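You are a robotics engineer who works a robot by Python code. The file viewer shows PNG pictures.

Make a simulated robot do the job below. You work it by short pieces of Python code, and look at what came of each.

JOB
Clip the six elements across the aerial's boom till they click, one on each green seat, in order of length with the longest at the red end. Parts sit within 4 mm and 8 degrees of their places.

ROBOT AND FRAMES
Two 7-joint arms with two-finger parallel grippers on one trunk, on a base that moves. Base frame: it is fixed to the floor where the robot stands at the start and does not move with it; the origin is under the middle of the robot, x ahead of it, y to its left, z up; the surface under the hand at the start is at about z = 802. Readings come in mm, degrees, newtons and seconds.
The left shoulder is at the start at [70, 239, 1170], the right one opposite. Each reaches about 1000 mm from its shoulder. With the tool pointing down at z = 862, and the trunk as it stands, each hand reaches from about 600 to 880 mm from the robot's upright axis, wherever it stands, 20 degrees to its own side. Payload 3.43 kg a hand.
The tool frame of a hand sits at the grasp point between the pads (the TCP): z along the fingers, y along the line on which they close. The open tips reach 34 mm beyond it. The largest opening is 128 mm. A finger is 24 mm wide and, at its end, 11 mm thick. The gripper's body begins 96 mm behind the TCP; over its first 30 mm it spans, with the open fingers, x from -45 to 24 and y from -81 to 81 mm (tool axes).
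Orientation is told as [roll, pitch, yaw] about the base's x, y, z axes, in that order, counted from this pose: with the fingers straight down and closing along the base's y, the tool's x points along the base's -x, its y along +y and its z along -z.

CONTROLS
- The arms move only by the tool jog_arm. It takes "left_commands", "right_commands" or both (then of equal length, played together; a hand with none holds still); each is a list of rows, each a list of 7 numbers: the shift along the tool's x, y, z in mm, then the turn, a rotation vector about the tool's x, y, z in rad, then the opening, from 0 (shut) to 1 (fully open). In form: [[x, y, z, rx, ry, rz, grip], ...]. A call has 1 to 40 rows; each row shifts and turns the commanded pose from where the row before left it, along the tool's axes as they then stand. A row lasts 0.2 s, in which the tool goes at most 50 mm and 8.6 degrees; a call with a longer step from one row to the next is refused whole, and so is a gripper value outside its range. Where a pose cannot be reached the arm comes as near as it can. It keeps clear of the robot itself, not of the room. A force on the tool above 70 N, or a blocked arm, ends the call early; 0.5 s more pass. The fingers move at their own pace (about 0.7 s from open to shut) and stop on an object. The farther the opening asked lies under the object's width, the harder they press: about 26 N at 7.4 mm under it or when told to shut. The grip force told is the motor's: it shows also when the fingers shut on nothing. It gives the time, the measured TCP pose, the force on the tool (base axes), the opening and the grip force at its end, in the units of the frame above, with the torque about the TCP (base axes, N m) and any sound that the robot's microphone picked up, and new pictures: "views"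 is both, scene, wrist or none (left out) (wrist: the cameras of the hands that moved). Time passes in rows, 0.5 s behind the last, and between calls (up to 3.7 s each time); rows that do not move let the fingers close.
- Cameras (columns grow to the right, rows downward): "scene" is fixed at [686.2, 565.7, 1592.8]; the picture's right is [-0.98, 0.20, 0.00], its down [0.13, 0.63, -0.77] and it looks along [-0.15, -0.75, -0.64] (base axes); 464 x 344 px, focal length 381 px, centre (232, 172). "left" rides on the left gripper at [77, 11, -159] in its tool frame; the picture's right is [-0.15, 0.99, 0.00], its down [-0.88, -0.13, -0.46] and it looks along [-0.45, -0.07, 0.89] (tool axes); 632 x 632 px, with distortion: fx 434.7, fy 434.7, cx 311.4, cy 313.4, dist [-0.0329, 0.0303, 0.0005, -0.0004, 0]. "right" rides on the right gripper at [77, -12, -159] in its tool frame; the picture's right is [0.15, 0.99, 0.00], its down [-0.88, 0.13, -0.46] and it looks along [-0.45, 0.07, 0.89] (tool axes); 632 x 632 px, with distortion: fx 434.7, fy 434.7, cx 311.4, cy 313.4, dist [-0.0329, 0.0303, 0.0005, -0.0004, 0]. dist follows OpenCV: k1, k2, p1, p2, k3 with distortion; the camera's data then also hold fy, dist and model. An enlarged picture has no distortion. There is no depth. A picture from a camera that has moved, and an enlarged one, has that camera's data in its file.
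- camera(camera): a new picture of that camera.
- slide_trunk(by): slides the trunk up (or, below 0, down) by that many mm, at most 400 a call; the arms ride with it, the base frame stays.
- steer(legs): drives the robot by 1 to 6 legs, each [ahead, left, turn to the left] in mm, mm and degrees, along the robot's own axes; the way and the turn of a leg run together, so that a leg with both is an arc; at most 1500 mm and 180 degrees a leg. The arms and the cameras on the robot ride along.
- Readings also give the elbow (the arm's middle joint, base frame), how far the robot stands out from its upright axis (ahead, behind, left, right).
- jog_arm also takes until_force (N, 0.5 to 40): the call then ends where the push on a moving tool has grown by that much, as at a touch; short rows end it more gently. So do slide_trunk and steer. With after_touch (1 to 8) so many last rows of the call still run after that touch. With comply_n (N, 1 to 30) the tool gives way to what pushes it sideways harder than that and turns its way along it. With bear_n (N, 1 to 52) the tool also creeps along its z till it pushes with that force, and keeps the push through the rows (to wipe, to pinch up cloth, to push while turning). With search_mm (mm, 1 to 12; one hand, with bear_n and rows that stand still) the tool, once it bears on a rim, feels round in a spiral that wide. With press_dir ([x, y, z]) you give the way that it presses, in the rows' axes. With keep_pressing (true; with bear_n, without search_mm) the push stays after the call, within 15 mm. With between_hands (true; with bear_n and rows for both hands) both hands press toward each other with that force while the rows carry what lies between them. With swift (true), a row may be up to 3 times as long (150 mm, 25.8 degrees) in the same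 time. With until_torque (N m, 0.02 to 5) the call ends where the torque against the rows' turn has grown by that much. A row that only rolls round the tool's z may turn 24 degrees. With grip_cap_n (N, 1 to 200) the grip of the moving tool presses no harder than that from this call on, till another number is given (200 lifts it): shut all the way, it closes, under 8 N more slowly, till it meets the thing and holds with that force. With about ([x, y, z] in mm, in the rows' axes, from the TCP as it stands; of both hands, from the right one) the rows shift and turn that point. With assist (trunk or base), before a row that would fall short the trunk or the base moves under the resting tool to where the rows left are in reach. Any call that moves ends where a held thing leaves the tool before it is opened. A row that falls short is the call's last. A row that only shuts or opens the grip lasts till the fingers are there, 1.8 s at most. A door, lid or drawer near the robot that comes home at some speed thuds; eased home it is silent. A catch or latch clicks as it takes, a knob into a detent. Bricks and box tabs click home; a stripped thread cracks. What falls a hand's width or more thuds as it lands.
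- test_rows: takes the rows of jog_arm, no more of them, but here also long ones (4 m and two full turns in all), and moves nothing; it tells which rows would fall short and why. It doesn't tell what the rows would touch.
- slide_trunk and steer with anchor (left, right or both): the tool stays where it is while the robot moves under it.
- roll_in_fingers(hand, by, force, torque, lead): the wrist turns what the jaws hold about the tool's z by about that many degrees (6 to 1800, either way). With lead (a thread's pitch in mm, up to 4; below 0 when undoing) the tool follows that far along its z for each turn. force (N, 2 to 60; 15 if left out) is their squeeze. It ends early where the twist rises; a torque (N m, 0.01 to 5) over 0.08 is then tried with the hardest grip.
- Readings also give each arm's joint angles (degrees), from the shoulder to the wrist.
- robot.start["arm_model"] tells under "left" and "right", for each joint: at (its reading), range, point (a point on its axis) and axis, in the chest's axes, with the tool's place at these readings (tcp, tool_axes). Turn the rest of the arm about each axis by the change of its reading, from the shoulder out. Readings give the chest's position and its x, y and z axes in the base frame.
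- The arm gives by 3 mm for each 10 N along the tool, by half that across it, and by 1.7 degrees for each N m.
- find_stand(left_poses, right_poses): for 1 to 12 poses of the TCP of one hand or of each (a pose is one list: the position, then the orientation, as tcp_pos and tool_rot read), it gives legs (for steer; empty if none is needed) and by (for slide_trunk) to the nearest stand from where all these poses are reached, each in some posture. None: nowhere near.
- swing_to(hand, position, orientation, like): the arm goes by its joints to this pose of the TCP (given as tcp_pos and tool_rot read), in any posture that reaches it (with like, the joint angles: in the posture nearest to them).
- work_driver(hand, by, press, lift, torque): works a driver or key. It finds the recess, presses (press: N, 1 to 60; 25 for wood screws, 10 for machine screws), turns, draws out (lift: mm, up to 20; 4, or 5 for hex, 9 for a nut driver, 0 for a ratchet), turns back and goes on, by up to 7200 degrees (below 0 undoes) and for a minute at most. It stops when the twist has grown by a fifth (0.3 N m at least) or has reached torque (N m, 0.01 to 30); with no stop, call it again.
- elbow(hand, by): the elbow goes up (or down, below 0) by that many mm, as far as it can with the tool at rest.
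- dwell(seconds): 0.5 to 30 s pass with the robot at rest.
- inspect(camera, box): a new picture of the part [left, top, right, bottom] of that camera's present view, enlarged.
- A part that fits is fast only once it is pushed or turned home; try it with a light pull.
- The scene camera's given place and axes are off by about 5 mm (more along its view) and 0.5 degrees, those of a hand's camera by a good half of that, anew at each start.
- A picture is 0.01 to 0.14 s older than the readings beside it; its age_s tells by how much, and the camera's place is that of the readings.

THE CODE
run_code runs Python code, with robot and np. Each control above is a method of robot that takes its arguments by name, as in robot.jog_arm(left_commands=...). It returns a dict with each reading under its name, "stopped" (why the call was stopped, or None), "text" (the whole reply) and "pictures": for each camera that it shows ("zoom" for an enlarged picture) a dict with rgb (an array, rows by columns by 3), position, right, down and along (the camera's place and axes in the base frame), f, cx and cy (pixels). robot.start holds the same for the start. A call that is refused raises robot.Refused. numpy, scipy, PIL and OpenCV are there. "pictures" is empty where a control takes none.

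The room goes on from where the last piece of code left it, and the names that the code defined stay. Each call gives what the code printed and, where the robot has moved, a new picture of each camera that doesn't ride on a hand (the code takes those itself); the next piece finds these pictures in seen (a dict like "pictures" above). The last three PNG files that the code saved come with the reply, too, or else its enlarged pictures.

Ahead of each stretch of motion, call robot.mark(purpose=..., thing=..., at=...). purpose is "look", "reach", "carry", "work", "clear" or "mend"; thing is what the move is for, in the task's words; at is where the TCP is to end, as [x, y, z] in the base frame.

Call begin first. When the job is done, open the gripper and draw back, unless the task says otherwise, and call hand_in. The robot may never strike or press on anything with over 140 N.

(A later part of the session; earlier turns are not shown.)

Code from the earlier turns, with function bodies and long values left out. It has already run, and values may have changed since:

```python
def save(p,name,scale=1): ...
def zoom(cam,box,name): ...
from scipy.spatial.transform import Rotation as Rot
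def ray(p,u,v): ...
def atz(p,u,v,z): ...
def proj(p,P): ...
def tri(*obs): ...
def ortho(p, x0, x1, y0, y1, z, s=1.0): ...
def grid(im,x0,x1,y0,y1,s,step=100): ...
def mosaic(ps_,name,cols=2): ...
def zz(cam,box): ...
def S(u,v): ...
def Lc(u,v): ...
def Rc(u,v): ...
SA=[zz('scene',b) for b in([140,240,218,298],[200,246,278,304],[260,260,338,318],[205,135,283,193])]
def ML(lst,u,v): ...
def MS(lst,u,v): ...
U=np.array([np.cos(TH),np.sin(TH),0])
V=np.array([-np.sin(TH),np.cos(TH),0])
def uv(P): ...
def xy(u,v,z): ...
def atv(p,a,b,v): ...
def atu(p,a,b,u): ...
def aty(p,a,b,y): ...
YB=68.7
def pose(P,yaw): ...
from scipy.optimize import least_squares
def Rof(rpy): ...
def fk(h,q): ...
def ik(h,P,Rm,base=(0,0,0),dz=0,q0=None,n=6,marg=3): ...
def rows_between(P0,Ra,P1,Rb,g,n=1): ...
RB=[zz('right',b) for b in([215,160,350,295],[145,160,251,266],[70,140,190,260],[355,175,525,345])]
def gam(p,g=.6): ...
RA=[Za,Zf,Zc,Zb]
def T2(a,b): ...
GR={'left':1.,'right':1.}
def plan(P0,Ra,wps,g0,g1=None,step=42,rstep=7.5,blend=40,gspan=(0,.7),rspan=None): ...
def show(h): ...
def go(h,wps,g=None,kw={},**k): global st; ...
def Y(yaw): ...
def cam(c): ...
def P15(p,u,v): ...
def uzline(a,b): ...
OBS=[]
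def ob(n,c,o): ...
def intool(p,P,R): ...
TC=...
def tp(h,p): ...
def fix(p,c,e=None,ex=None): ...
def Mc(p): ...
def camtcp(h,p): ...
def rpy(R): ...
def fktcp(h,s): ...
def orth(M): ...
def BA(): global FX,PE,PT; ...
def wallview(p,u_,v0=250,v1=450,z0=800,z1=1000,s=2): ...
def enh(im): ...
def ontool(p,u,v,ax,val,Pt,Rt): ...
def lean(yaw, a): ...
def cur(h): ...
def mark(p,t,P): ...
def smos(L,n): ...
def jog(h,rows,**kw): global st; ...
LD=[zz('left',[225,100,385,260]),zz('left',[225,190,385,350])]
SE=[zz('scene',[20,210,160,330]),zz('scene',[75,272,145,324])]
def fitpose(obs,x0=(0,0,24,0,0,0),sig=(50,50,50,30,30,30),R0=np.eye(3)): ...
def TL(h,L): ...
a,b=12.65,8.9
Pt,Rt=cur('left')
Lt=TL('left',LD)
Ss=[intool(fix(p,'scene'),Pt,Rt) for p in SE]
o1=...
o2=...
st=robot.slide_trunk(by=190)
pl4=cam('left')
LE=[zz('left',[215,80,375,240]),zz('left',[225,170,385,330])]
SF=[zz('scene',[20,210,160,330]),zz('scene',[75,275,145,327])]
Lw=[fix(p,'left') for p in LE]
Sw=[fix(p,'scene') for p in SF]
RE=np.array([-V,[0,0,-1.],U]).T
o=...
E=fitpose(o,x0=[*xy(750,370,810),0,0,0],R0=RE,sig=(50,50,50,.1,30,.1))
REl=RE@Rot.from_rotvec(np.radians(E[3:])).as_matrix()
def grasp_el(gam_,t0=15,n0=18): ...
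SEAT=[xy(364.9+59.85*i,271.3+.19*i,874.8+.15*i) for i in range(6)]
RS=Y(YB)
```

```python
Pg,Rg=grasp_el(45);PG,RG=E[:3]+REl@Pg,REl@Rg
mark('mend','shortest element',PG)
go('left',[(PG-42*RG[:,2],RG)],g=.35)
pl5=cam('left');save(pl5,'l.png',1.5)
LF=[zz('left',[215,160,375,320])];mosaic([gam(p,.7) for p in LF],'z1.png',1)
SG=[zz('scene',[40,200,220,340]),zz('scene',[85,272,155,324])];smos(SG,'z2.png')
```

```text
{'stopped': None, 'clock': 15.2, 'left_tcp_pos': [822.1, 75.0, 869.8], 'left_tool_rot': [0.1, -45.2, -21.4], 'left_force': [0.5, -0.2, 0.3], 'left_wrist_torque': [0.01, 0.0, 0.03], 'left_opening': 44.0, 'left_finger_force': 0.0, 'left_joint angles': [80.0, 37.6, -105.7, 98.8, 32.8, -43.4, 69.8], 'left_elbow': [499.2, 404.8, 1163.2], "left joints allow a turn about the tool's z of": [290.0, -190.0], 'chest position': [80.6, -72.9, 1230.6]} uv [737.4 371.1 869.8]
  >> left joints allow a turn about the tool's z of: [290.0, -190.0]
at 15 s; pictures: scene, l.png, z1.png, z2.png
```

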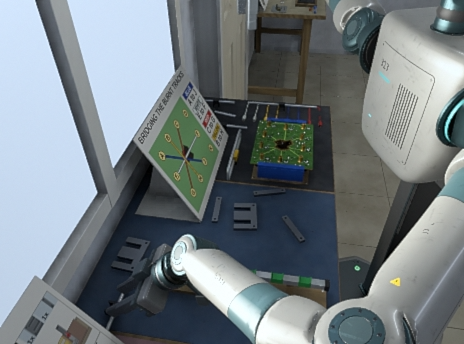

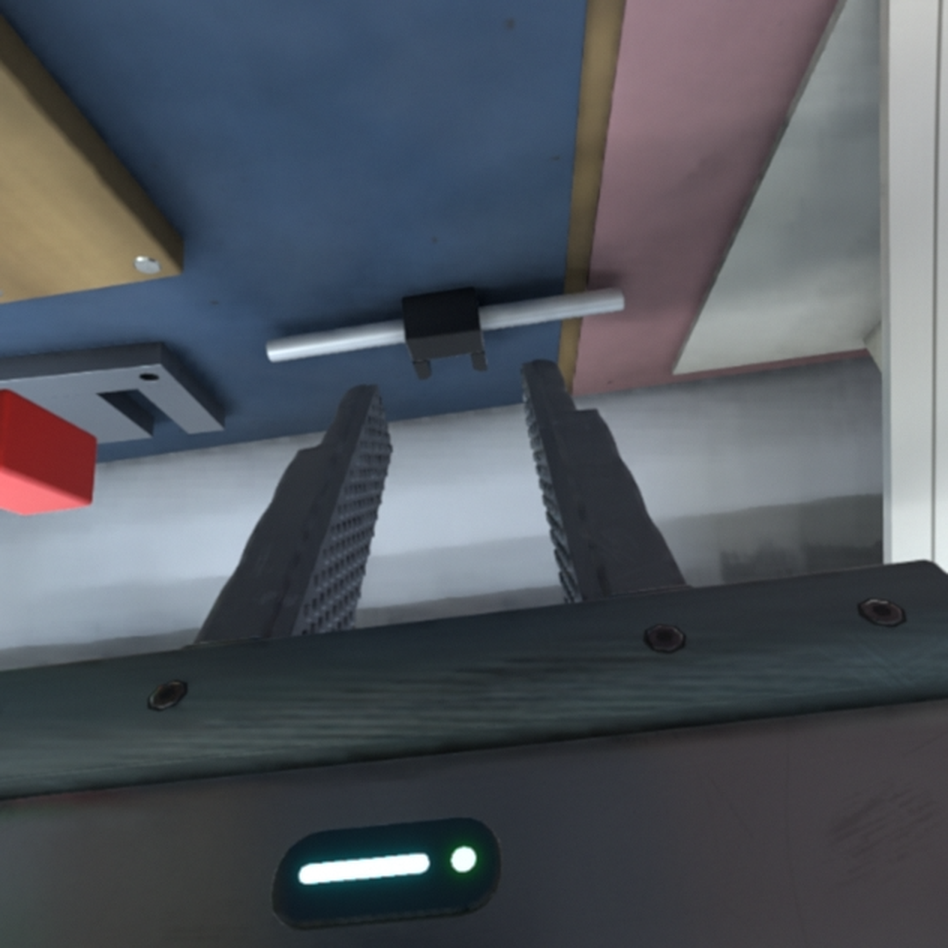

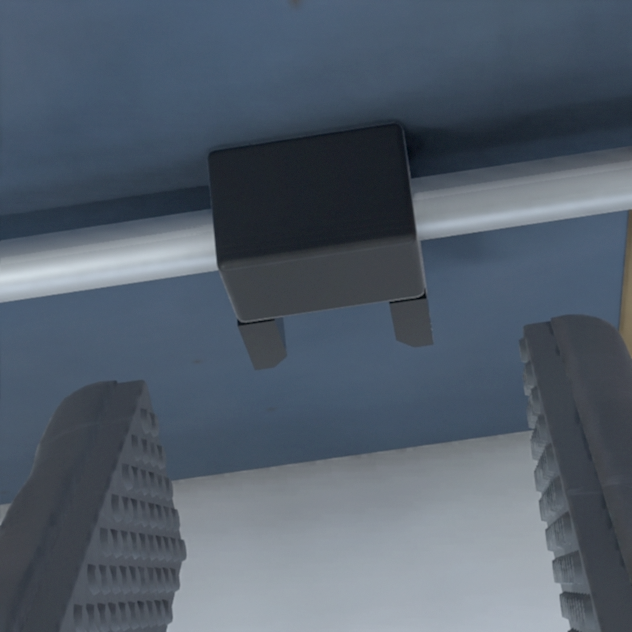

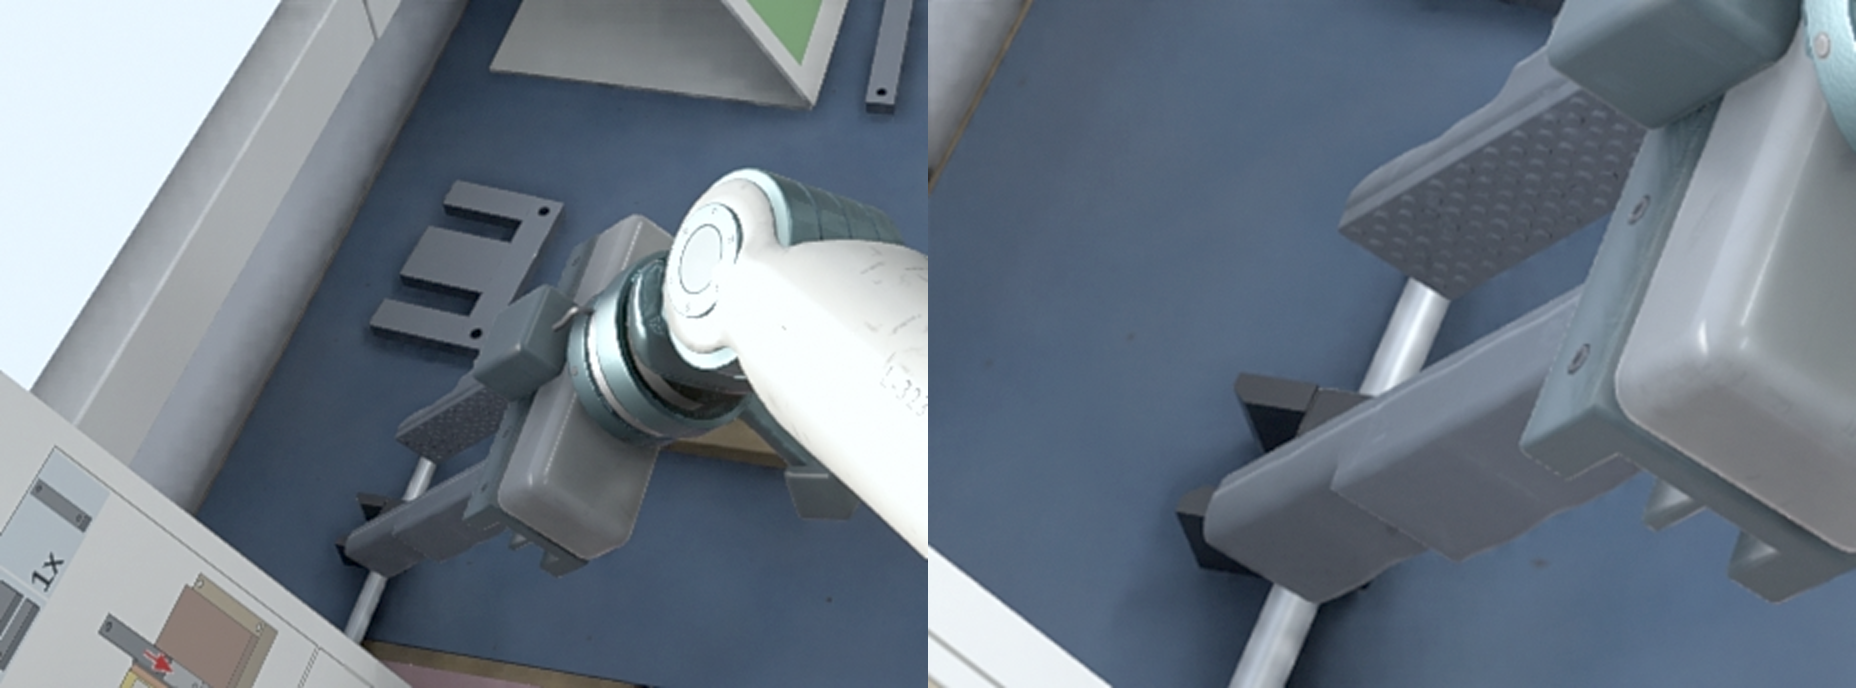

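```python
for n,le,sf,lf in[('La',(1158,140),(1538,361),(217,263)),('Lb',(1173,301),(1478,501),(418,234)),('Lc',(1057,150),(1450,347),(238,322)),('Ld',(1076,311),(1391,487),(427,296)),('Le',(965,162),(1373,333),(254,370)),('Lf',None,(1308,473),(433,344)),('Lg',(1157,115),(1556,415),(208,152)),('Lh',None,(1498,550),(403,122))]:
    if le:ob(n,'left',ML(LE,*le))
    ob(n,'scene',MS(SF,*sf));ob(n,'left',ML(LF,*lf))
ob('tipB','left',ML(LF,146,380));ob('tipB','scene',MS(SG,1450,301))
ob('screw2','left',P15(pl5,147,265));ob('E2b','left',P15(pl5,149,377));ob('screw2','left',P15(pl4,663,116));ob('E2b','left',P15(pl4,475,30))
BA()
Pt,Rt=cur('left')
for n in('La','Lb','Lc','Ld','Le','Lf','Lg','Lh','tipB','1n-','1f+'):print(n,uv(PT[n]),Rt.T@(PT[n]-Pt))
print('tipB by camera',ontool(*ML([fix(LF[0],'left')],146,380),2,34,*camtcp('left',LF[0])))
rod=(PT['Lc']+PT['Ld']+PT['Lg']+PT['Lh'])/4;print('rod rel tipB',Rt.T@(rod-PT['tipB']),'tip height',PT['tipB'][2]-PT['Lg'][2])
```

```text
left [2.94, 1.56, -2.3, 0.03, 0.22, 0.12]
right [-0.06, 0.49, 0.3, -0.1, -0.1, 0.02]
scene [-0.09, 0.68, 7.65, -0.24, -0.08, 0.49]
finger [11.5  0.6] cost 68.01515786097127 dof 170
La [761.3 356.3 818.4] [ 19.8 -14.2  52.5]
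Lb [761.4 382.1 818.3] [19.8 11.6 52.7]
Lc [776.8 356.1 818.8] [  8.6 -14.4  63.2]
Ld [776.8 382.1 818.9] [ 8.5 11.6 63.2]
Le [791.  356.1 819.3] [ -1.8 -14.5  73. ]
Lf [791.2 382.  819.1] [-1.7 11.4 73.3]
Lg [762.1 356.3 801.5] [ 31.2 -14.2  64.9]
Lh [761.3 382.  801.9] [31.5 11.5 64.2]
tipB [753.4 347.6 837.3] [ 12.  -22.8  33.6]
1n- [350.5 263.5 879.1] [ 266.4 -105.7 -281.9]
1f+ [377.6 278.8 878.9] [ 247.5  -90.5 -262.6]
tipB by camera [ 11.4 -22.9  34. ]
rod rel tipB [ 7.9 21.4 30.3] tip height 35.71863828334301
at 15 s; pictures: none, as the robot has not moved
```

```python
jog('left',[[.45,-.65,15,0,0,0,.33],[.45,-.65,15,0,0,0,.31],[0,0,15,0,0,0,.29]],until_force=5)
if st['stopped'] is None:
    jog('left',[[0,0,0,0,0,0,0]])
LG=[zz('left',[215,180,375,340])]
if st['stopped'] is None and st['left_opening']>20:
    Pt,Rt=cur('left');mark('carry','shortest element',Pt+[0,0,15])
    go('left',[(Pt+[0,0,15],Rt)],step=15)
LG+=[zz('left',[215,180,375,340])];mosaic([gam(p,.6) for p in LG],'z1.png')
SH=[zz('scene',[85,272,155,324])];smos(SH,'z2.png')
```

```text
{'stopped': None, 'clock': 17.4, 'left_tcp_pos': [851.3, 60.9, 838.3], 'left_tool_rot': [-0.1, -44.9, -21.3], 'left_force': [-0.3, -1.1, 0.3], 'left_wrist_torque': [-0.02, 0.0, 0.01], 'left_opening': 36.9, 'left_finger_force': 0.0, 'left_joint angles': [77.7, 32.8, -106.5, 89.5, 33.4, -38.6, 68.5], 'left_elbow': [512.2, 375.4, 1142.6], "left joints allow a turn about the tool's z of": [290.0, -200.0], 'chest position': [81.1, -72.3, 1232.5]} uv [769.7 368.7 838.3]
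  >> left joints allow a turn about the tool's z of: [290.0, -200.0]
{'stopped': None, 'clock': 18.1, 'left_tcp_pos': [851.3, 61.0, 838.4], 'left_tool_rot': [0.1, -45.5, -21.4], 'left_force': [0.0, -0.9, 1.8], 'left_mean force': [0.63, -0.42, 0.32], 'left_wrist_torque': [-0.04, -0.02, -0.03], 'left_opening': 25.1, 'left_finger_force': 26.3, 'left_joint angles': [77.4, 33.0, -106.2, 89.6, 32.4, -38.7, 68.9], 'left_elbow': [511.7, 374.0, 1138.5], "left joints allow a turn about the tool's z of": [290.0, -200.0], 'chest position': [80.9, -72.3, 1232.5]} uv [769.7 368.8 838.4]
  >> left joints allow a turn about the tool's z of: [290.0, -200.0]
{'stopped': None, 'clock': 19.1, 'left_tcp_pos': [850.4, 61.8, 851.4], 'left_tool_rot': [0.3, -45.3, -21.6], 'left_force': [-0.2, -0.7, -0.1], 'left_wrist_torque': [0.0, -0.01, 0.02], 'left_opening': 25.1, 'left_finger_force': 26.4, 'left_joint angles': [78.7, 33.5, -106.0, 91.2, 33.9, -39.8, 68.2], 'left_elbow': [511.8, 381.0, 1147.2], "left joints allow a turn about the tool's z of": [290.0, -200.0], 'chest position': [81.1, -72.3, 1232.4]} uv [768.6 369.2 851.4]
  >> left joints allow a turn about the tool's z of: [290.0, -200.0]
at 19 s; pictures: scene, z1.png, z2.png
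```

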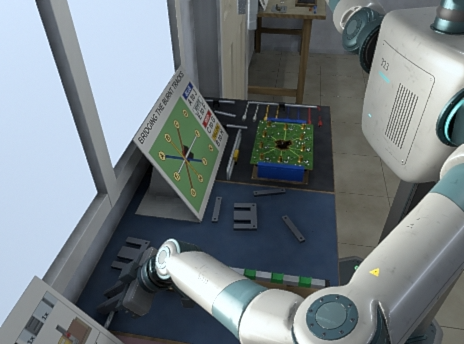

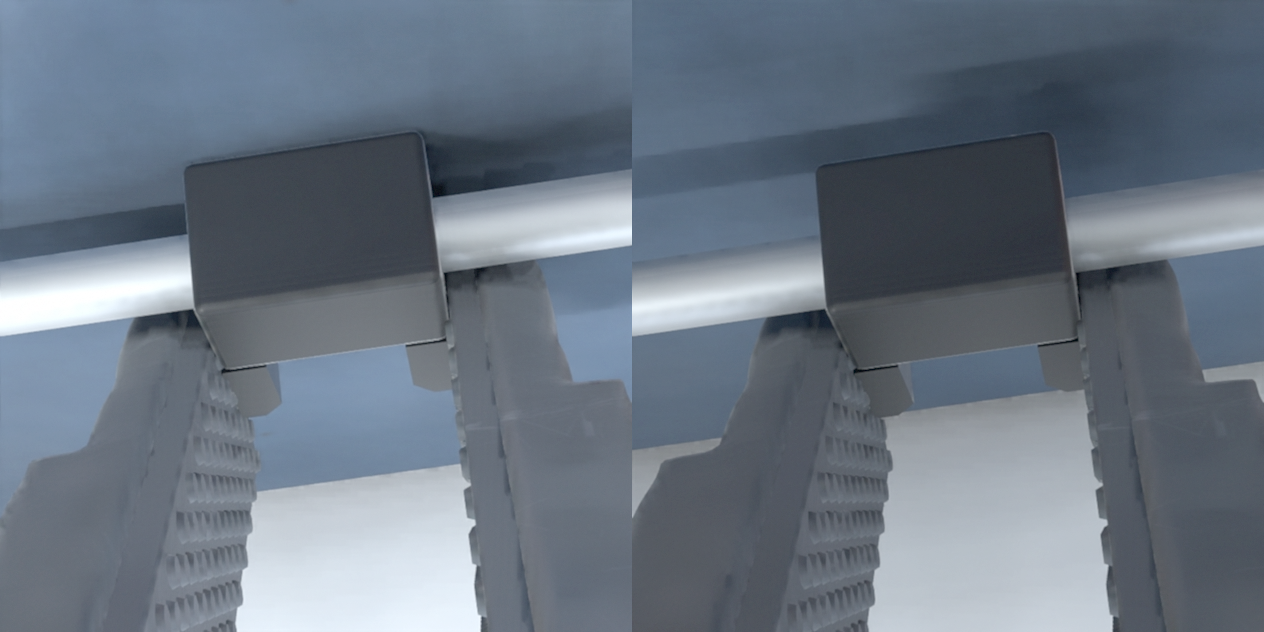

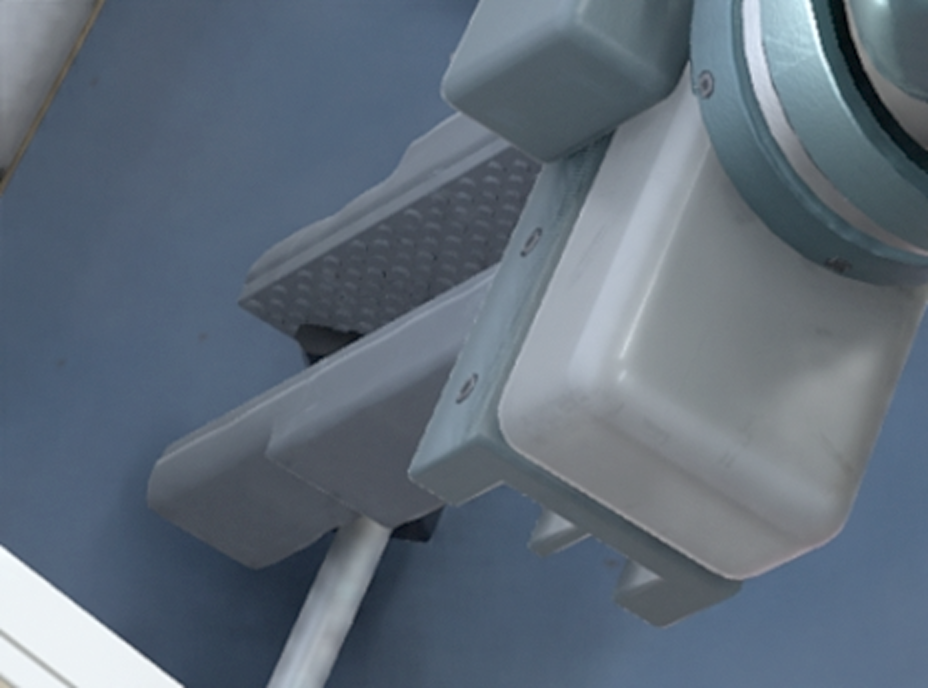

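```python
a=12.8;HL=29.7;HB=15.7
Lt=TL('left',LG);x0=-Rg.T@Pg
H1=fitpose([((a,b,0),*ML(Lt,816,166)),((-a,b,0),*ML(Lt,1055,130)),((a,-b,0),*ML(Lt,827,306)),((-a,-b,0),*ML(Lt,1075,270)),((a,-b,HB),*ML(Lt,855,371)),((-a,-b,HB),*ML(Lt,1080,338)),((10.3,-b,HL),*ML(Lt,898,416)),((-10.3,-b,HL),*ML(Lt,1065,391))],x0=[*x0,0,0,0],R0=Rg.T,sig=(3,3,1,1,3,3));print(x0)
PP,RP=SEAT[0]+[0,0,HB]+RS@Pg,RS@Rg
mark('carry','shortest element',PP)
go('left',[(xy(720,368,930),Rof([0,-33,-21.3])),(xy(440,290,950),Rof([0,36,-21.3])),(PP+[0,0,36],RP)])
pl6=cam('left');save(pl6,'l.png',1.5)
LH=[zz('left',[215,195,375,355])];mosaic([gam(p,.7) for p in LH],'z1.png',1)
SI=[zz('scene',[265,245,343,303])];smos(SI,'z2.png')
```

```text
pose [24.6  0.  14.4  1.7  0.9 -0.7] sd [0.2 0.1 0.6 0.3 0.3 0.3] res [1, -4, -3, -3, 3, 3, -2, 3, 1, 0, 1, 1, -1, 0, 1, 1]
[23.4  0.  13.6]
{'stopped': None, 'clock': 22.5, 'left_tcp_pos': [463.8, 106.6, 920.0], 'left_tool_rot': [-0.2, 45.2, -21.3], 'left_force': [-0.4, 0.1, -0.8], 'left_wrist_torque': [-0.01, -0.02, -0.03], 'left_opening': 25.1, 'left_finger_force': 26.0, 'left_joint angles': [93.6, 27.4, -118.7, 108.5, 122.3, -89.6, 51.0], 'left_elbow': [543.3, 337.7, 1241.5], "left joints allow a turn about the tool's z of": [230.0, -140.0], 'chest position': [80.9, -72.4, 1232.6]} uv [392.5 269.2 920. ]
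  >> left joints allow a turn about the tool's z of: [230.0, -140.0]
at 22 s; pictures: scene, l.png, z1.png, z2.png
```

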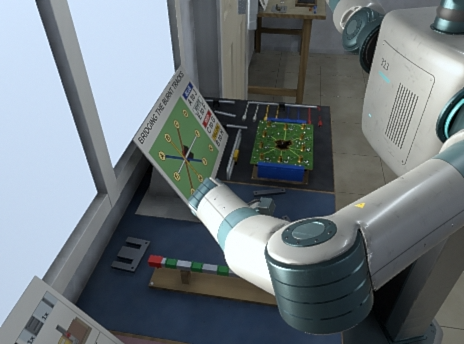

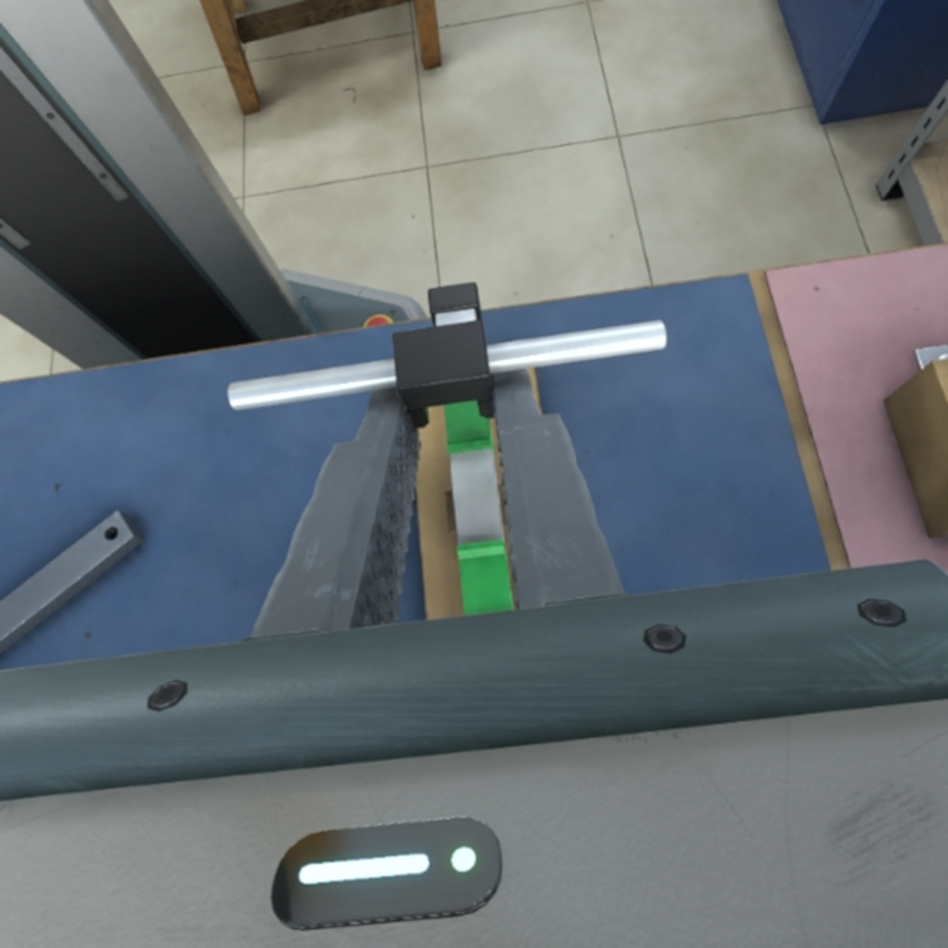

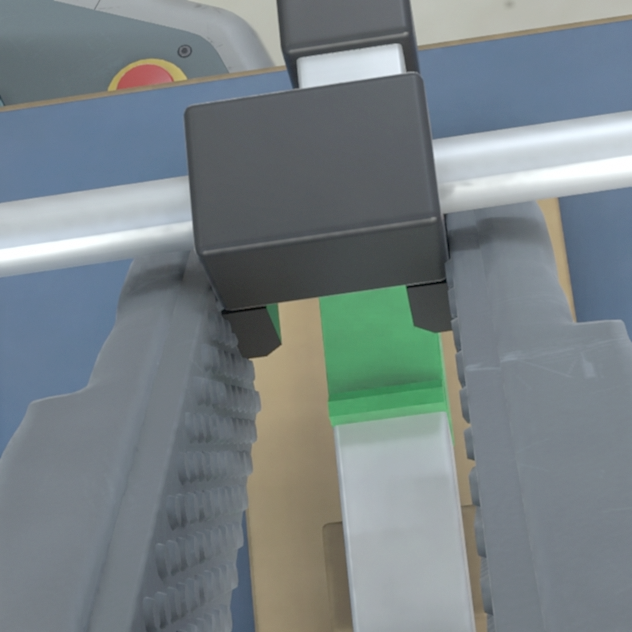

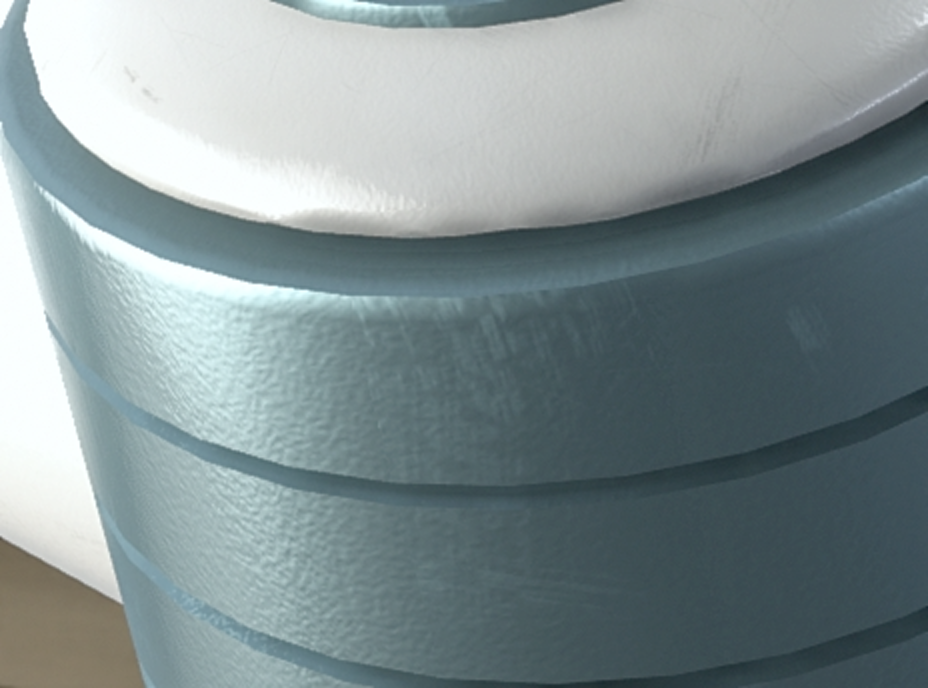

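```python
ob('1f-','left',ML(LH,331,426));ob('1f+','left',ML(LH,447,412));ob('2n-','left',P15(pl6,457,544));ob('2n+','left',P15(pl6,504,539))
BA()
def fixp(p,c): return fix(p,c,None,PE.get((c,)+tuple(int(a) for a in np.round(p['position']))))
p=fixp(LH[0],'left')
ptl=TL('left',LH)
oo=[((a,b,0),184,107),((-a,b,0),423,71),((a,-b,0),195,252),((-a,-b,0),443,217),((a,-b,HB),223,312),((-a,-b,HB),448,279),((10.3,-b,HL),266,357),((-10.3,-b,HL),433,332)]
H1=fitpose([(m,ptl[0],u,v) for m,u,v in oo],x0=[*x0,0,0,0],R0=Rg.T,sig=(3,3,1,1,3,3))
# carry the in-hand pose to the world through this camera
def tool_of(p,h):
    q=fix(dict(TC[h]),h);R=Mc(p)@np.linalg.inv(Mc(q));return p['position']-R@q['position'],R
Pt,Rt=tool_of(p,'left');RH=Rg.T@Rot.from_rotvec(np.radians(H1[3:])).as_matrix()
for z in(HB,HL):print(uv(Pt+Rt@(H1[:3]+RH@[0,0,z])))
print(rpy(Rt@RH),uv(Pt))
for n in('1n-','1f-','1f+','2n-','2n+','6f-','6f+'):print(n,uv(PT[n]))
print('seat floor/ridge',[atv(fix(SA[2],'scene'),u/2,(v-688)/2,uv(PT['1f+'])[1]) for u,v in[(611,964),(609,975),(588,971),(601,1020)]])
```

```text
big 2n- left [-0.1  3.8]
  big 2n+ left [-0.3  2.7]
left [3.09, 1.59, -3.3, -0.01, 0.19, 0.12]
right [-0.04, 0.74, -0.39, -0.04, -0.11, 0.02]
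scene [1.34, 0.87, 6.11, -0.22, -0.12, 0.55]
finger [11.5  0.8] cost 91.20853882633685 dof 178
pose [24.7  0.1 13.2  0.7  0.8 -0.5] sd [0.2 0.1 0.6 0.3 0.3 0.3] res [1, -3, -3, -2, 3, 1, -2, 1, 1, 1, 1, 2, -1, -1, 1, 0]
[364.8 268.9 912.2]
[364.9 268.6 898.2]
[-0.41, 1.08, 69.32] [391.4 269.2 919.6]
1n- [349.6 263.7 879. ]
1f- [376.6 263.7 878.8]
1f+ [376.8 279.  878.7]
2n- [409.6 263.5 878.7]
2n+ [409.4 279.  878.8]
6f- [676.5 264.5 879.7]
6f+ [676.5 279.4 879.7]
seat floor/ridge [array([349.5, 279. , 879.2]), array([349.4, 279. , 875.7]), array([353.2, 279. , 876.1]), array([349.1, 279. , 861.6])]
at 22 s; pictures: none, as the robot has not moved
```

```python
LH+=[zz('left',[262,275,372,385])];mosaic([gam(LH[1],.9)],'z1.png',1)
```

```text
at 22 s; pictures: z1.png
```

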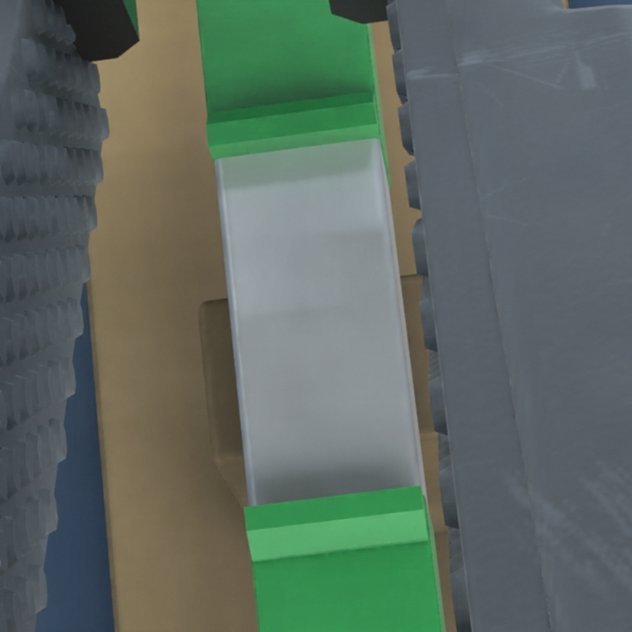

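```python
OBS[:]=OBS[:-4]
for n,q in(('1f-',(209,147)),('1f+',(377,123)),('2n-',(245,508)),('2n+',(421,487))): ob(n,'left',(LH[1],*q))
BA()
def seats():
    o=[]
    for k in'123456':
        for e,du in(('n',13.5),('f',-13.5)):
            for s,dv in(('-',7.55),('+',-7.55)):
                if k+e+s in PT:o.append([int(k)-1,*(uv(PT[k+e+s])+[du,dv,-3.3])])
    o=np.array(o);c=np.polyfit(o[:,0],o[:,1:],1);print('seat fit',np.round(c,2).tolist());return [xy(*(c[1]+i*c[0])) for i in range(6)]
SEAT=seats()
p=fixp(LH[0],'left');ptl=TL('left',LH)
H1=fitpose([(m,ptl[0],u,v) for m,u,v in oo],x0=[*x0,0,0,0],R0=Rg.T,sig=(3,3,1,1,3,3))
Pt,Rt=tool_of(p,'left');RH=Rg.T@Rot.from_rotvec(np.radians(H1[3:])).as_matrix()
B=Pt+Rt@(H1[:3]+RH@[0,0,HB]);print(uv(B),uv(SEAT[0]),rpy(Rt@RH),uv(SEAT[0]-B))
```

```text
left [2.98, 2.31, -3.3, 0.05, 0.25, 0.12]
right [-0.28, 1.18, -0.34, -0.06, -0.06, 0.01]
scene [0.59, -0.11, 6.25, -0.26, -0.1, 0.48]
finger [11.   0.9] cost 76.60653629908607 dof 178
seat fit [[59.89, 0.16, 0.08], [363.43, 271.35, 876.58]]
pose [24.2  0.1 13.   0.7  0.8 -0.5] sd [0.2 0.1 0.6 0.3 0.3 0.3] res [1, -3, -3, -2, 3, 1, -2, 1, 1, 1, 1, 2, -1, -1, 1, 0]
[365.3 268.9 910.9] [363.4 271.4 876.6] [-0.4, 1.02, 69.3] [ -1.9   2.4 -34.3]
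at 22 s; pictures: none, as the robot has not moved
```

```python
def wrows(h,ds,g=None,R=None):
    R=cur(h)[1] if R is None else R
    return [[*(R.T@np.asarray(d,float)),0,0,0,GR[h] if g is None else g] for d in ds]
mark('work','shortest element',Pt+SEAT[0]-B)
jog('left',wrows('left',[xy(-1,1.2,-4.5),xy(-.9,1.2,-4.5)]+[[0,0,-4.8]]*5),until_force=8)
print(uv(cur('left')[0]))
LI=[zz('left',[215,195,375,355])];mosaic([gam(p,.7) for p in LI],'z1.png',1)
```

```text
{'stopped': None, 'clock': 24.9, 'left_tcp_pos': [462.7, 110.9, 887.1], 'left_tool_rot': [-0.4, 45.2, -21.3], 'left_force': [-0.2, -1.4, 0.6], 'left_wrist_torque': [0.0, 0.0, 0.03], 'left_opening': 25.1, 'left_finger_force': 25.8, 'left_joint angles': [90.5, 27.2, -119.7, 106.9, 119.4, -88.2, 50.1], 'left_elbow': [545.5, 338.1, 1222.0], "left joints allow a turn about the tool's z of": [230.0, -140.0], 'chest position': [80.8, -72.7, 1232.6]} uv [389.9 272.8 887.1]
  >> left joints allow a turn about the tool's z of: [230.0, -140.0]
[389.9 273.  886.9]
at 25 s; pictures: scene, z1.png
```

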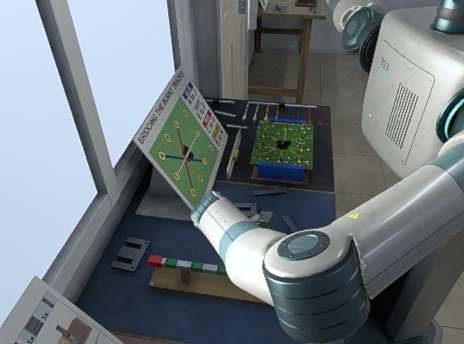

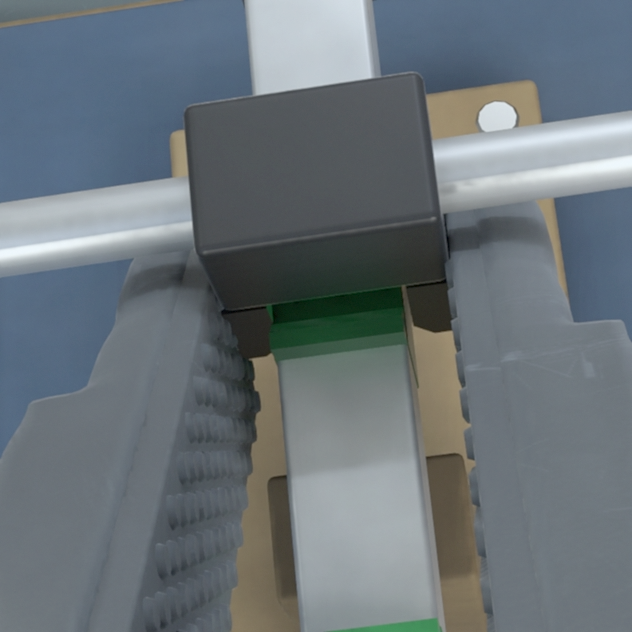

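```python
for n,q in(('1f-',(271,350)),('1f+',(406,330)),('2n+',(438,618))): ob(n,'left',(LI[0],*q))
ob('screw3','left',(LI[0],498,118));ob('screw3','scene',MS(SA,754,1266))
BA();SEAT=seats()
p=fixp(LI[0],'left');ptl=TL('left',LH)
H1=fitpose([(m,ptl[0],u,v) for m,u,v in oo],x0=[*x0,0,0,0],R0=Rg.T,sig=(3,3,1,1,3,3))
Pt,Rt=tool_of(p,'left');RH=Rg.T@Rot.from_rotvec(np.radians(H1[3:])).as_matrix()
B=Pt+Rt@(H1[:3]+RH@[0,0,HB]);print(uv(B),uv(SEAT[0]),rpy(Rt@RH),uv(SEAT[0]-B))
```

```text
left [2.92, 2.02, -2.91, 0.04, 0.24, 0.16]
right [-0.22, 0.97, -0.08, -0.05, -0.07, 0.04]
scene [0.56, 0.61, 6.53, -0.24, -0.1, 0.53]
finger [11.2  0.8] cost 80.34475972570839 dof 185
seat fit [[59.89, 0.12, 0.1], [363.6, 271.63, 876.01]]
pose [24.3  0.  13.3  0.6  0.8 -0.5] sd [0.2 0.1 0.6 0.3 0.3 0.3] res [1, -3, -3, -2, 3, 1, -2, 1, 1, 1, 1, 2, -1, -1, 1, 0]
[362.9 271.8 879.1] [363.6 271.6 876. ] [-0.47, 1.05, 69.4] [ 0.7 -0.1 -3. ]
at 25 s; pictures: none, as the robot has not moved
```

```python
jog('left',wrows('left',[[0,0,-1.3]]*8),until_force=28)
print(uv(cur('left')[0]))
LJ=[zz('left',[215,195,375,355])];mosaic([gam(p,.7) for p in LJ],'z1.png',1)
```

```text
{'stopped': None, 'clock': 26.7, 'left_tcp_pos': [461.6, 110.6, 884.2], 'left_tool_rot': [-0.2, 45.6, -21.2], 'left_force': [0.5, -2.4, 18.5], 'left_wrist_torque': [0.16, 0.3, 0.03], 'left_opening': 25.1, 'left_finger_force': 26.3, 'left_joint angles': [89.8, 27.0, -119.8, 106.1, 119.2, -88.4, 49.7], 'left_elbow': [541.1, 337.7, 1213.6], "left joints allow a turn about the tool's z of": [230.0, -130.0], 'chest position': [79.8, -73.2, 1232.7], 'heard': 'snap'} uv [388.9 272.1 884.2]
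  >> left joints allow a turn about the tool's z of: [230.0, -130.0]
  >> heard: snap
[389.1 272.2 883.7]
at 27 s; pictures: scene, z1.png
```

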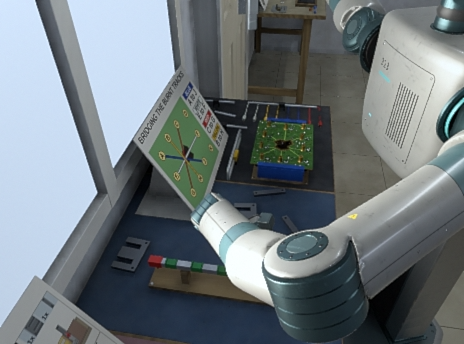

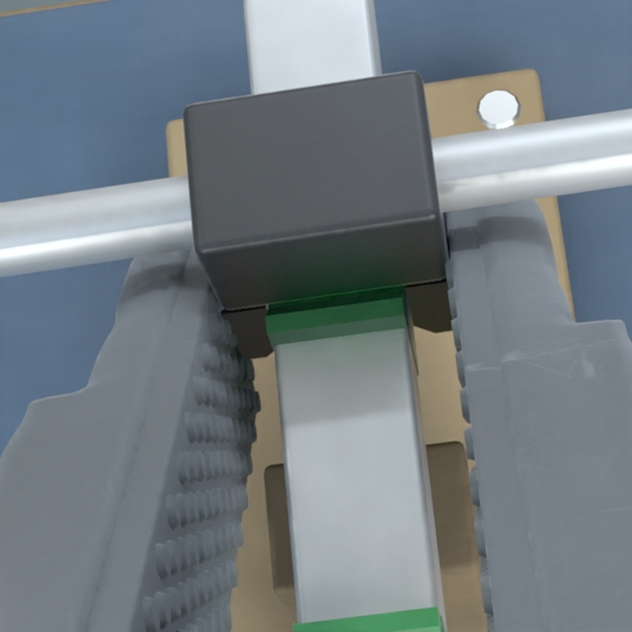

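```python
jog('left',wrows('left',[[0,0,4],[0,0,3.3],[0,0,2]]+[[0,0,0]]*2))
print(uv(cur('left')[0]))
LJ=[zz('left',[215,195,375,355])];mosaic([gam(p,.7) for p in LJ],'z1.png',1)
```

```text
{'stopped': None, 'clock': 27.8, 'left_tcp_pos': [461.5, 110.7, 884.4], 'left_tool_rot': [-0.2, 45.1, -21.2], 'left_force': [-0.5, -5.1, -6.8], 'left_mean force': [-0.91, -4.98, -7.6], 'left_wrist_torque': [0.03, -0.01, 0.08], 'left_opening': 25.1, 'left_finger_force': 26.1, 'left_joint angles': [90.0, 27.2, -119.6, 106.8, 118.9, -88.0, 50.2], 'left_elbow': [544.0, 336.6, 1215.8], "left joints allow a turn about the tool's z of": [230.0, -140.0], 'chest position': [80.6, -74.3, 1232.1]} uv [388.8 272.1 884.4]
  >> left joints allow a turn about the tool's z of: [230.0, -140.0]
[388.3 272.1 884. ]
at 28 s; pictures: scene, z1.png
```

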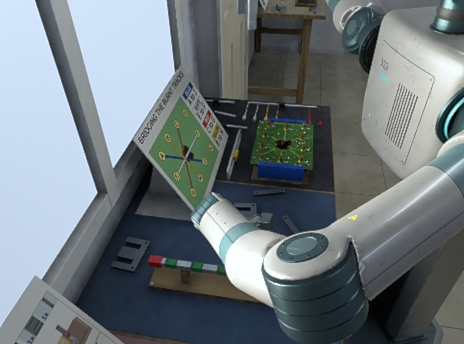

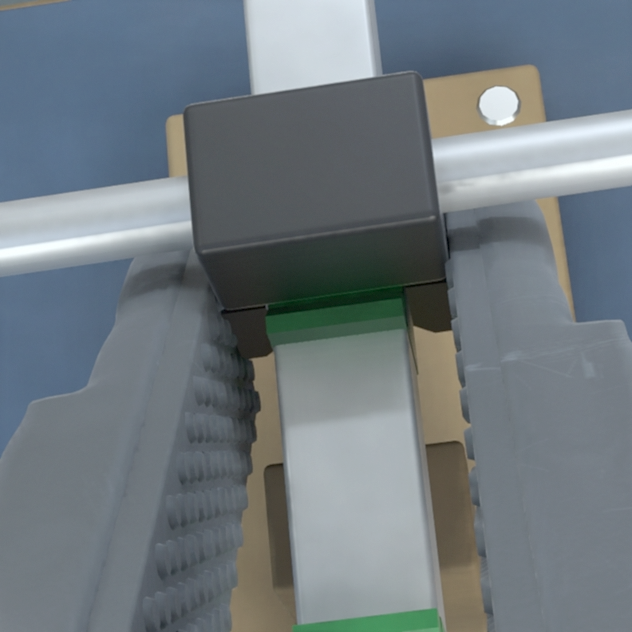

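```python
PARK=xy(290,560,1050)
mark('clear','shortest element',PARK)
Pt,Rt=cur('left')
pre=wrows('left',[[0,0,-1.8]],g=.3,R=Rt)+[[0,0,0,0,0,0,.33]]
rows=plan(Pt,Rt,[(Pt+Rt@[-3,0,-70],Rt),(xy(420,340,1000),Rof([0,30,-21.3])),(PARK,Y(-21.3))],.33,.33,blend=25)
rows=[[float(x) for x in r] for r in pre+rows]
t=robot.test_rows(left_commands=rows)['text'];print(t,len(rows))
if 'every row' in t: jog('left',rows)
SJ=[zz('scene',[250,240,350,314]),zz('scene',[185,80,285,154])];smos(SJ,'z2.png')
pr2=cam('right');save(pr2,'r.png',1.5);save(cam('left'),'l.png')
```

```text
every row is in reach 15
{'stopped': None, 'clock': 31.5, 'left_tcp_pos': [475.9, 415.2, 1049.9], 'left_tool_rot': [-0.2, 0.4, -21.1], 'left_force': [0.2, 0.3, -0.8], 'left_wrist_torque': [-0.02, -0.04, 0.01], 'left_opening': 42.2, 'left_finger_force': 0.1, 'left_joint angles': [119.2, 88.0, -110.1, 125.8, 96.3, -97.1, 16.9], 'left_elbow': [191.1, 595.6, 1242.1], "left joints allow a turn about the tool's z of": [180.0, -150.0], 'chest position': [79.4, -71.3, 1231.1]} uv [ 290.6  560.7 1049.9]
  >> left joints allow a turn about the tool's z of: [180.0, -150.0]
at 32 s; pictures: scene, z2.png, r.png, l.png
```

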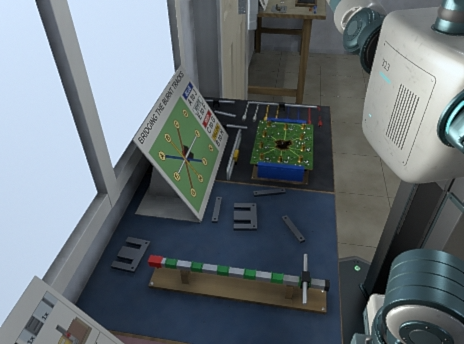

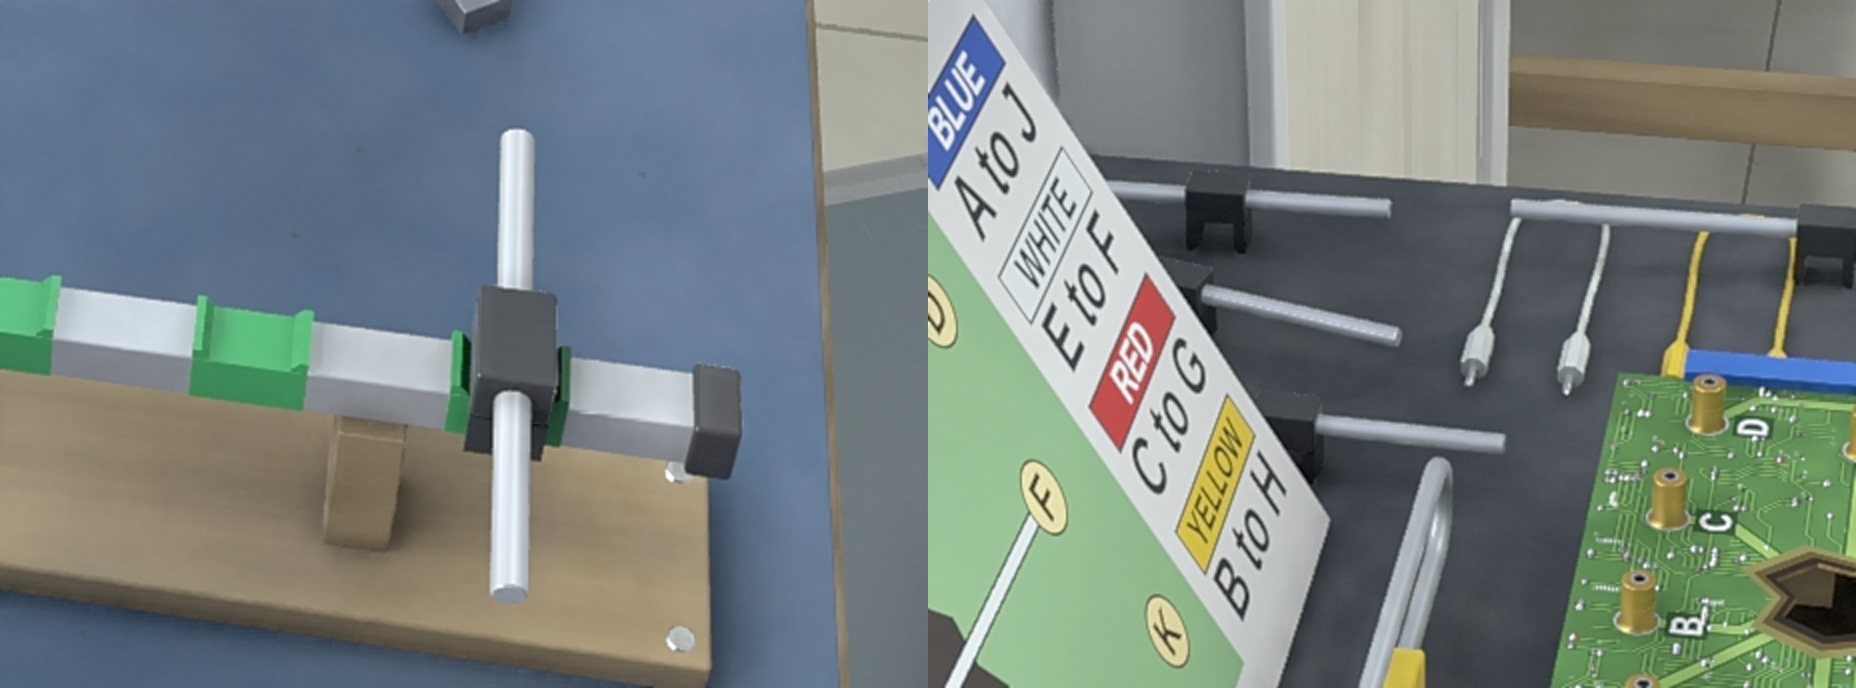

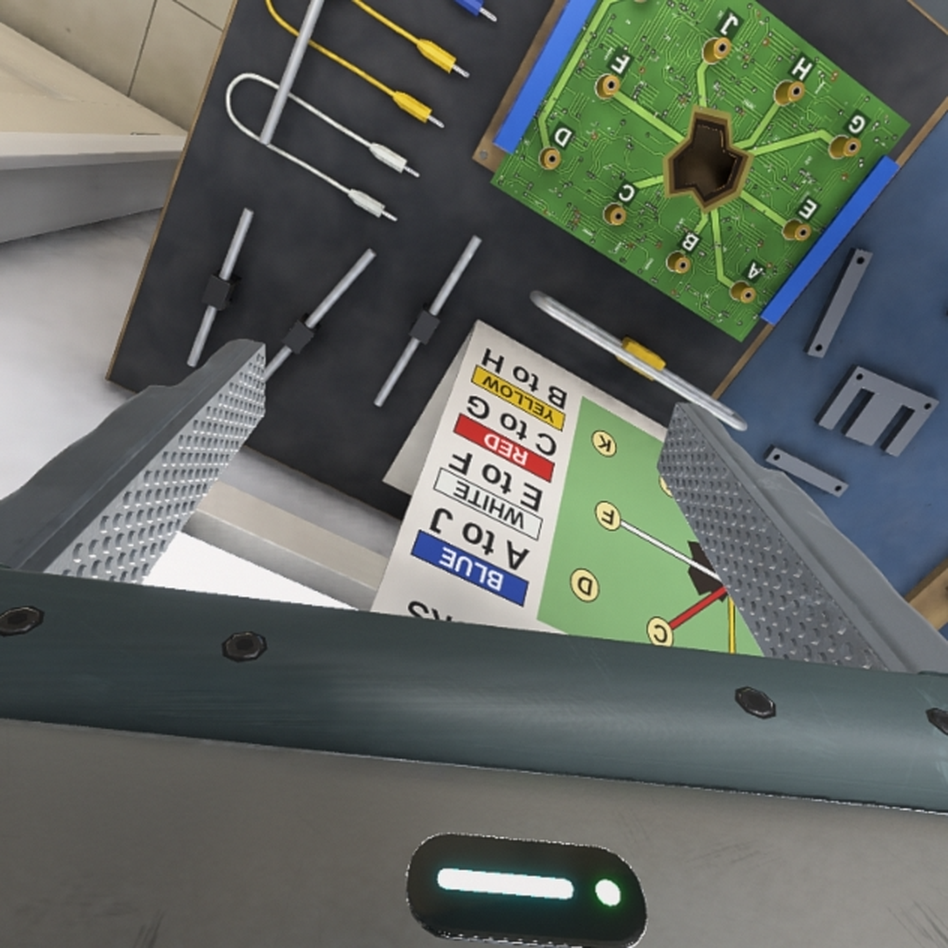

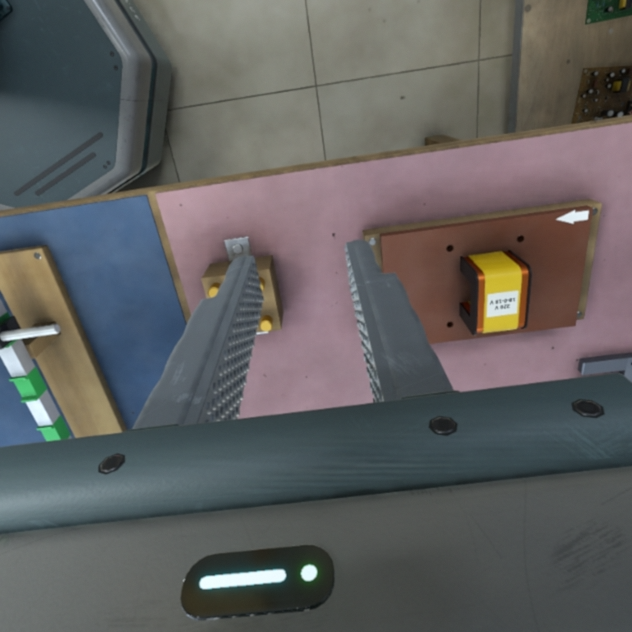

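```python
ob('e4n','scene',MS(SJ,1390,208));BA();SEAT=seats()
ZT=831.;ZR=823.3
RAf=[fixp(p,'right') for p in RA];RBf=[fixp(p,'right') for p in RB]
def ang(d): return float(np.degrees(np.arctan2(d[1],d[0])))
EL={}
def el(n,L,cs,end,sg):
    c=np.mean([atz(*ML(L,*q),ZT) for q in cs],0);e=atz(*ML(L,*end),ZR);EL[n]=(c,ang(sg*(c-e)));print(n,c,uv(c),round(EL[n][1],1),'len',round(2*np.linalg.norm((c-e)[:2]),1))
el('e4',RBf,[(263,922),(342,961),(304,1063),(227,1024)],(409,670),1)
el('e3',RBf,[(298,288),(362,321),(310,406),(249,370)],(490,35),1)
el('e6',RBf,[(877,411),(872,560)],(1203,107),1)
el('e5',RAf,[(289,698),(352,737),(320,838),(256,800)],(166,1234),-1)
print([uv(PT[k]) for k in('e4n','e3n','e6n','e5f','e4c2','e3c2')])
print('dipole ends',tri(ML(RAf,668,795),ML(RBf,654,768)),tri(ML(RAf,1210,1097),ML(RBf,1238,1123)))
print('dipole block',tri(ML(RAf,915,890),ML(RBf,913,884)),tri(ML(RAf,1008,948),ML(RBf,1019,953)))
```

```text
left [2.91, 2.01, -2.88, 0.03, 0.24, 0.16]
right [-0.19, 0.99, -0.08, -0.04, -0.08, 0.04]
scene [0.67, 0.44, 6.61, -0.25, -0.11, 0.53]
finger [11.2  0.8] cost 80.55299618057458 dof 187
seat fit [[59.89, 0.12, 0.1], [363.61, 271.63, 876.0]]
e4 [ 477.8 -779.2  831. ] [ 730.1 -549.9  831. ] -20.4 len 149.3
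e3 [ 481.9 -599.3  831. ] [ 668. -381.  831.] -23.6 len 173.7
e6 [ 507.3 -708.7  831. ] [ 731.8 -473.5  831. ] -35.7 len 200.1
e5 [ 230.8 -692.8  831. ] [ 468.6 -560.   831. ] -21.2 len 269.0
[array([ 655.2, -550.9,  824.4]), array([ 581. , -377.9,  824.8]), array([ 634.5, -448.9,  824.4]), array([ 602.5, -558.7,  825.4]), array([ 716.9, -541.3,  831.3]), array([ 655.2, -371.7,  830.7])]
dipole ends (array([ 439.5, -512.3,  841. ]), [0.3, 0.3]) (array([ 523. , -301.6,  853.9]), [0.5, 0.5])
dipole block (array([ 466.9, -420.6,  829.6]), [0.5, 0.5]) (array([ 481.1, -384.3,  838.8]), [0.3, 0.3])
at 32 s; pictures: none, as the robot has not moved
```

```python
ZG=ZT+23.2
c,yw=EL['e4'];G=np.r_[c[:2],ZG]
mark('reach','second shortest element',G)
go('right',[(G+[0,0,110],Y(yw)),(G+[0,0,26],Y(yw))],g=.3,step=48)
RC=[zz('right',[240,175,400,335]),zz('right',[230,90,410,270])];mosaic([gam(p,.6) for p in RC],'z1.png')
SK=[zz('scene',[185,70,263,128])];smos(SK,'z2.png')
```

```text
{'stopped': None, 'clock': 35.0, 'right_tcp_pos': [479.1, -780.8, 880.2], 'right_tool_rot': [-0.1, -0.1, -20.4], 'right_force': [0.7, 0.1, 0.5], 'right_wrist_torque': [-0.04, -0.04, 0.01], 'right_opening': 38.3, 'right_finger_force': 0.1, 'right_joint angles': [28.2, 93.7, -50.2, 91.5, -87.2, 67.8, -161.0], 'right_elbow': [165.0, -737.3, 1242.9], "right joints allow a turn about the tool's z of": [330.0, -10.0], 'chest position': [79.5, -71.7, 1230.8]} uv [ 731.9 -550.9  880.2]
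  >> right joints allow a turn about the tool's z of: [330.0, -10.0]
at 35 s; pictures: scene, z1.png, z2.png
```

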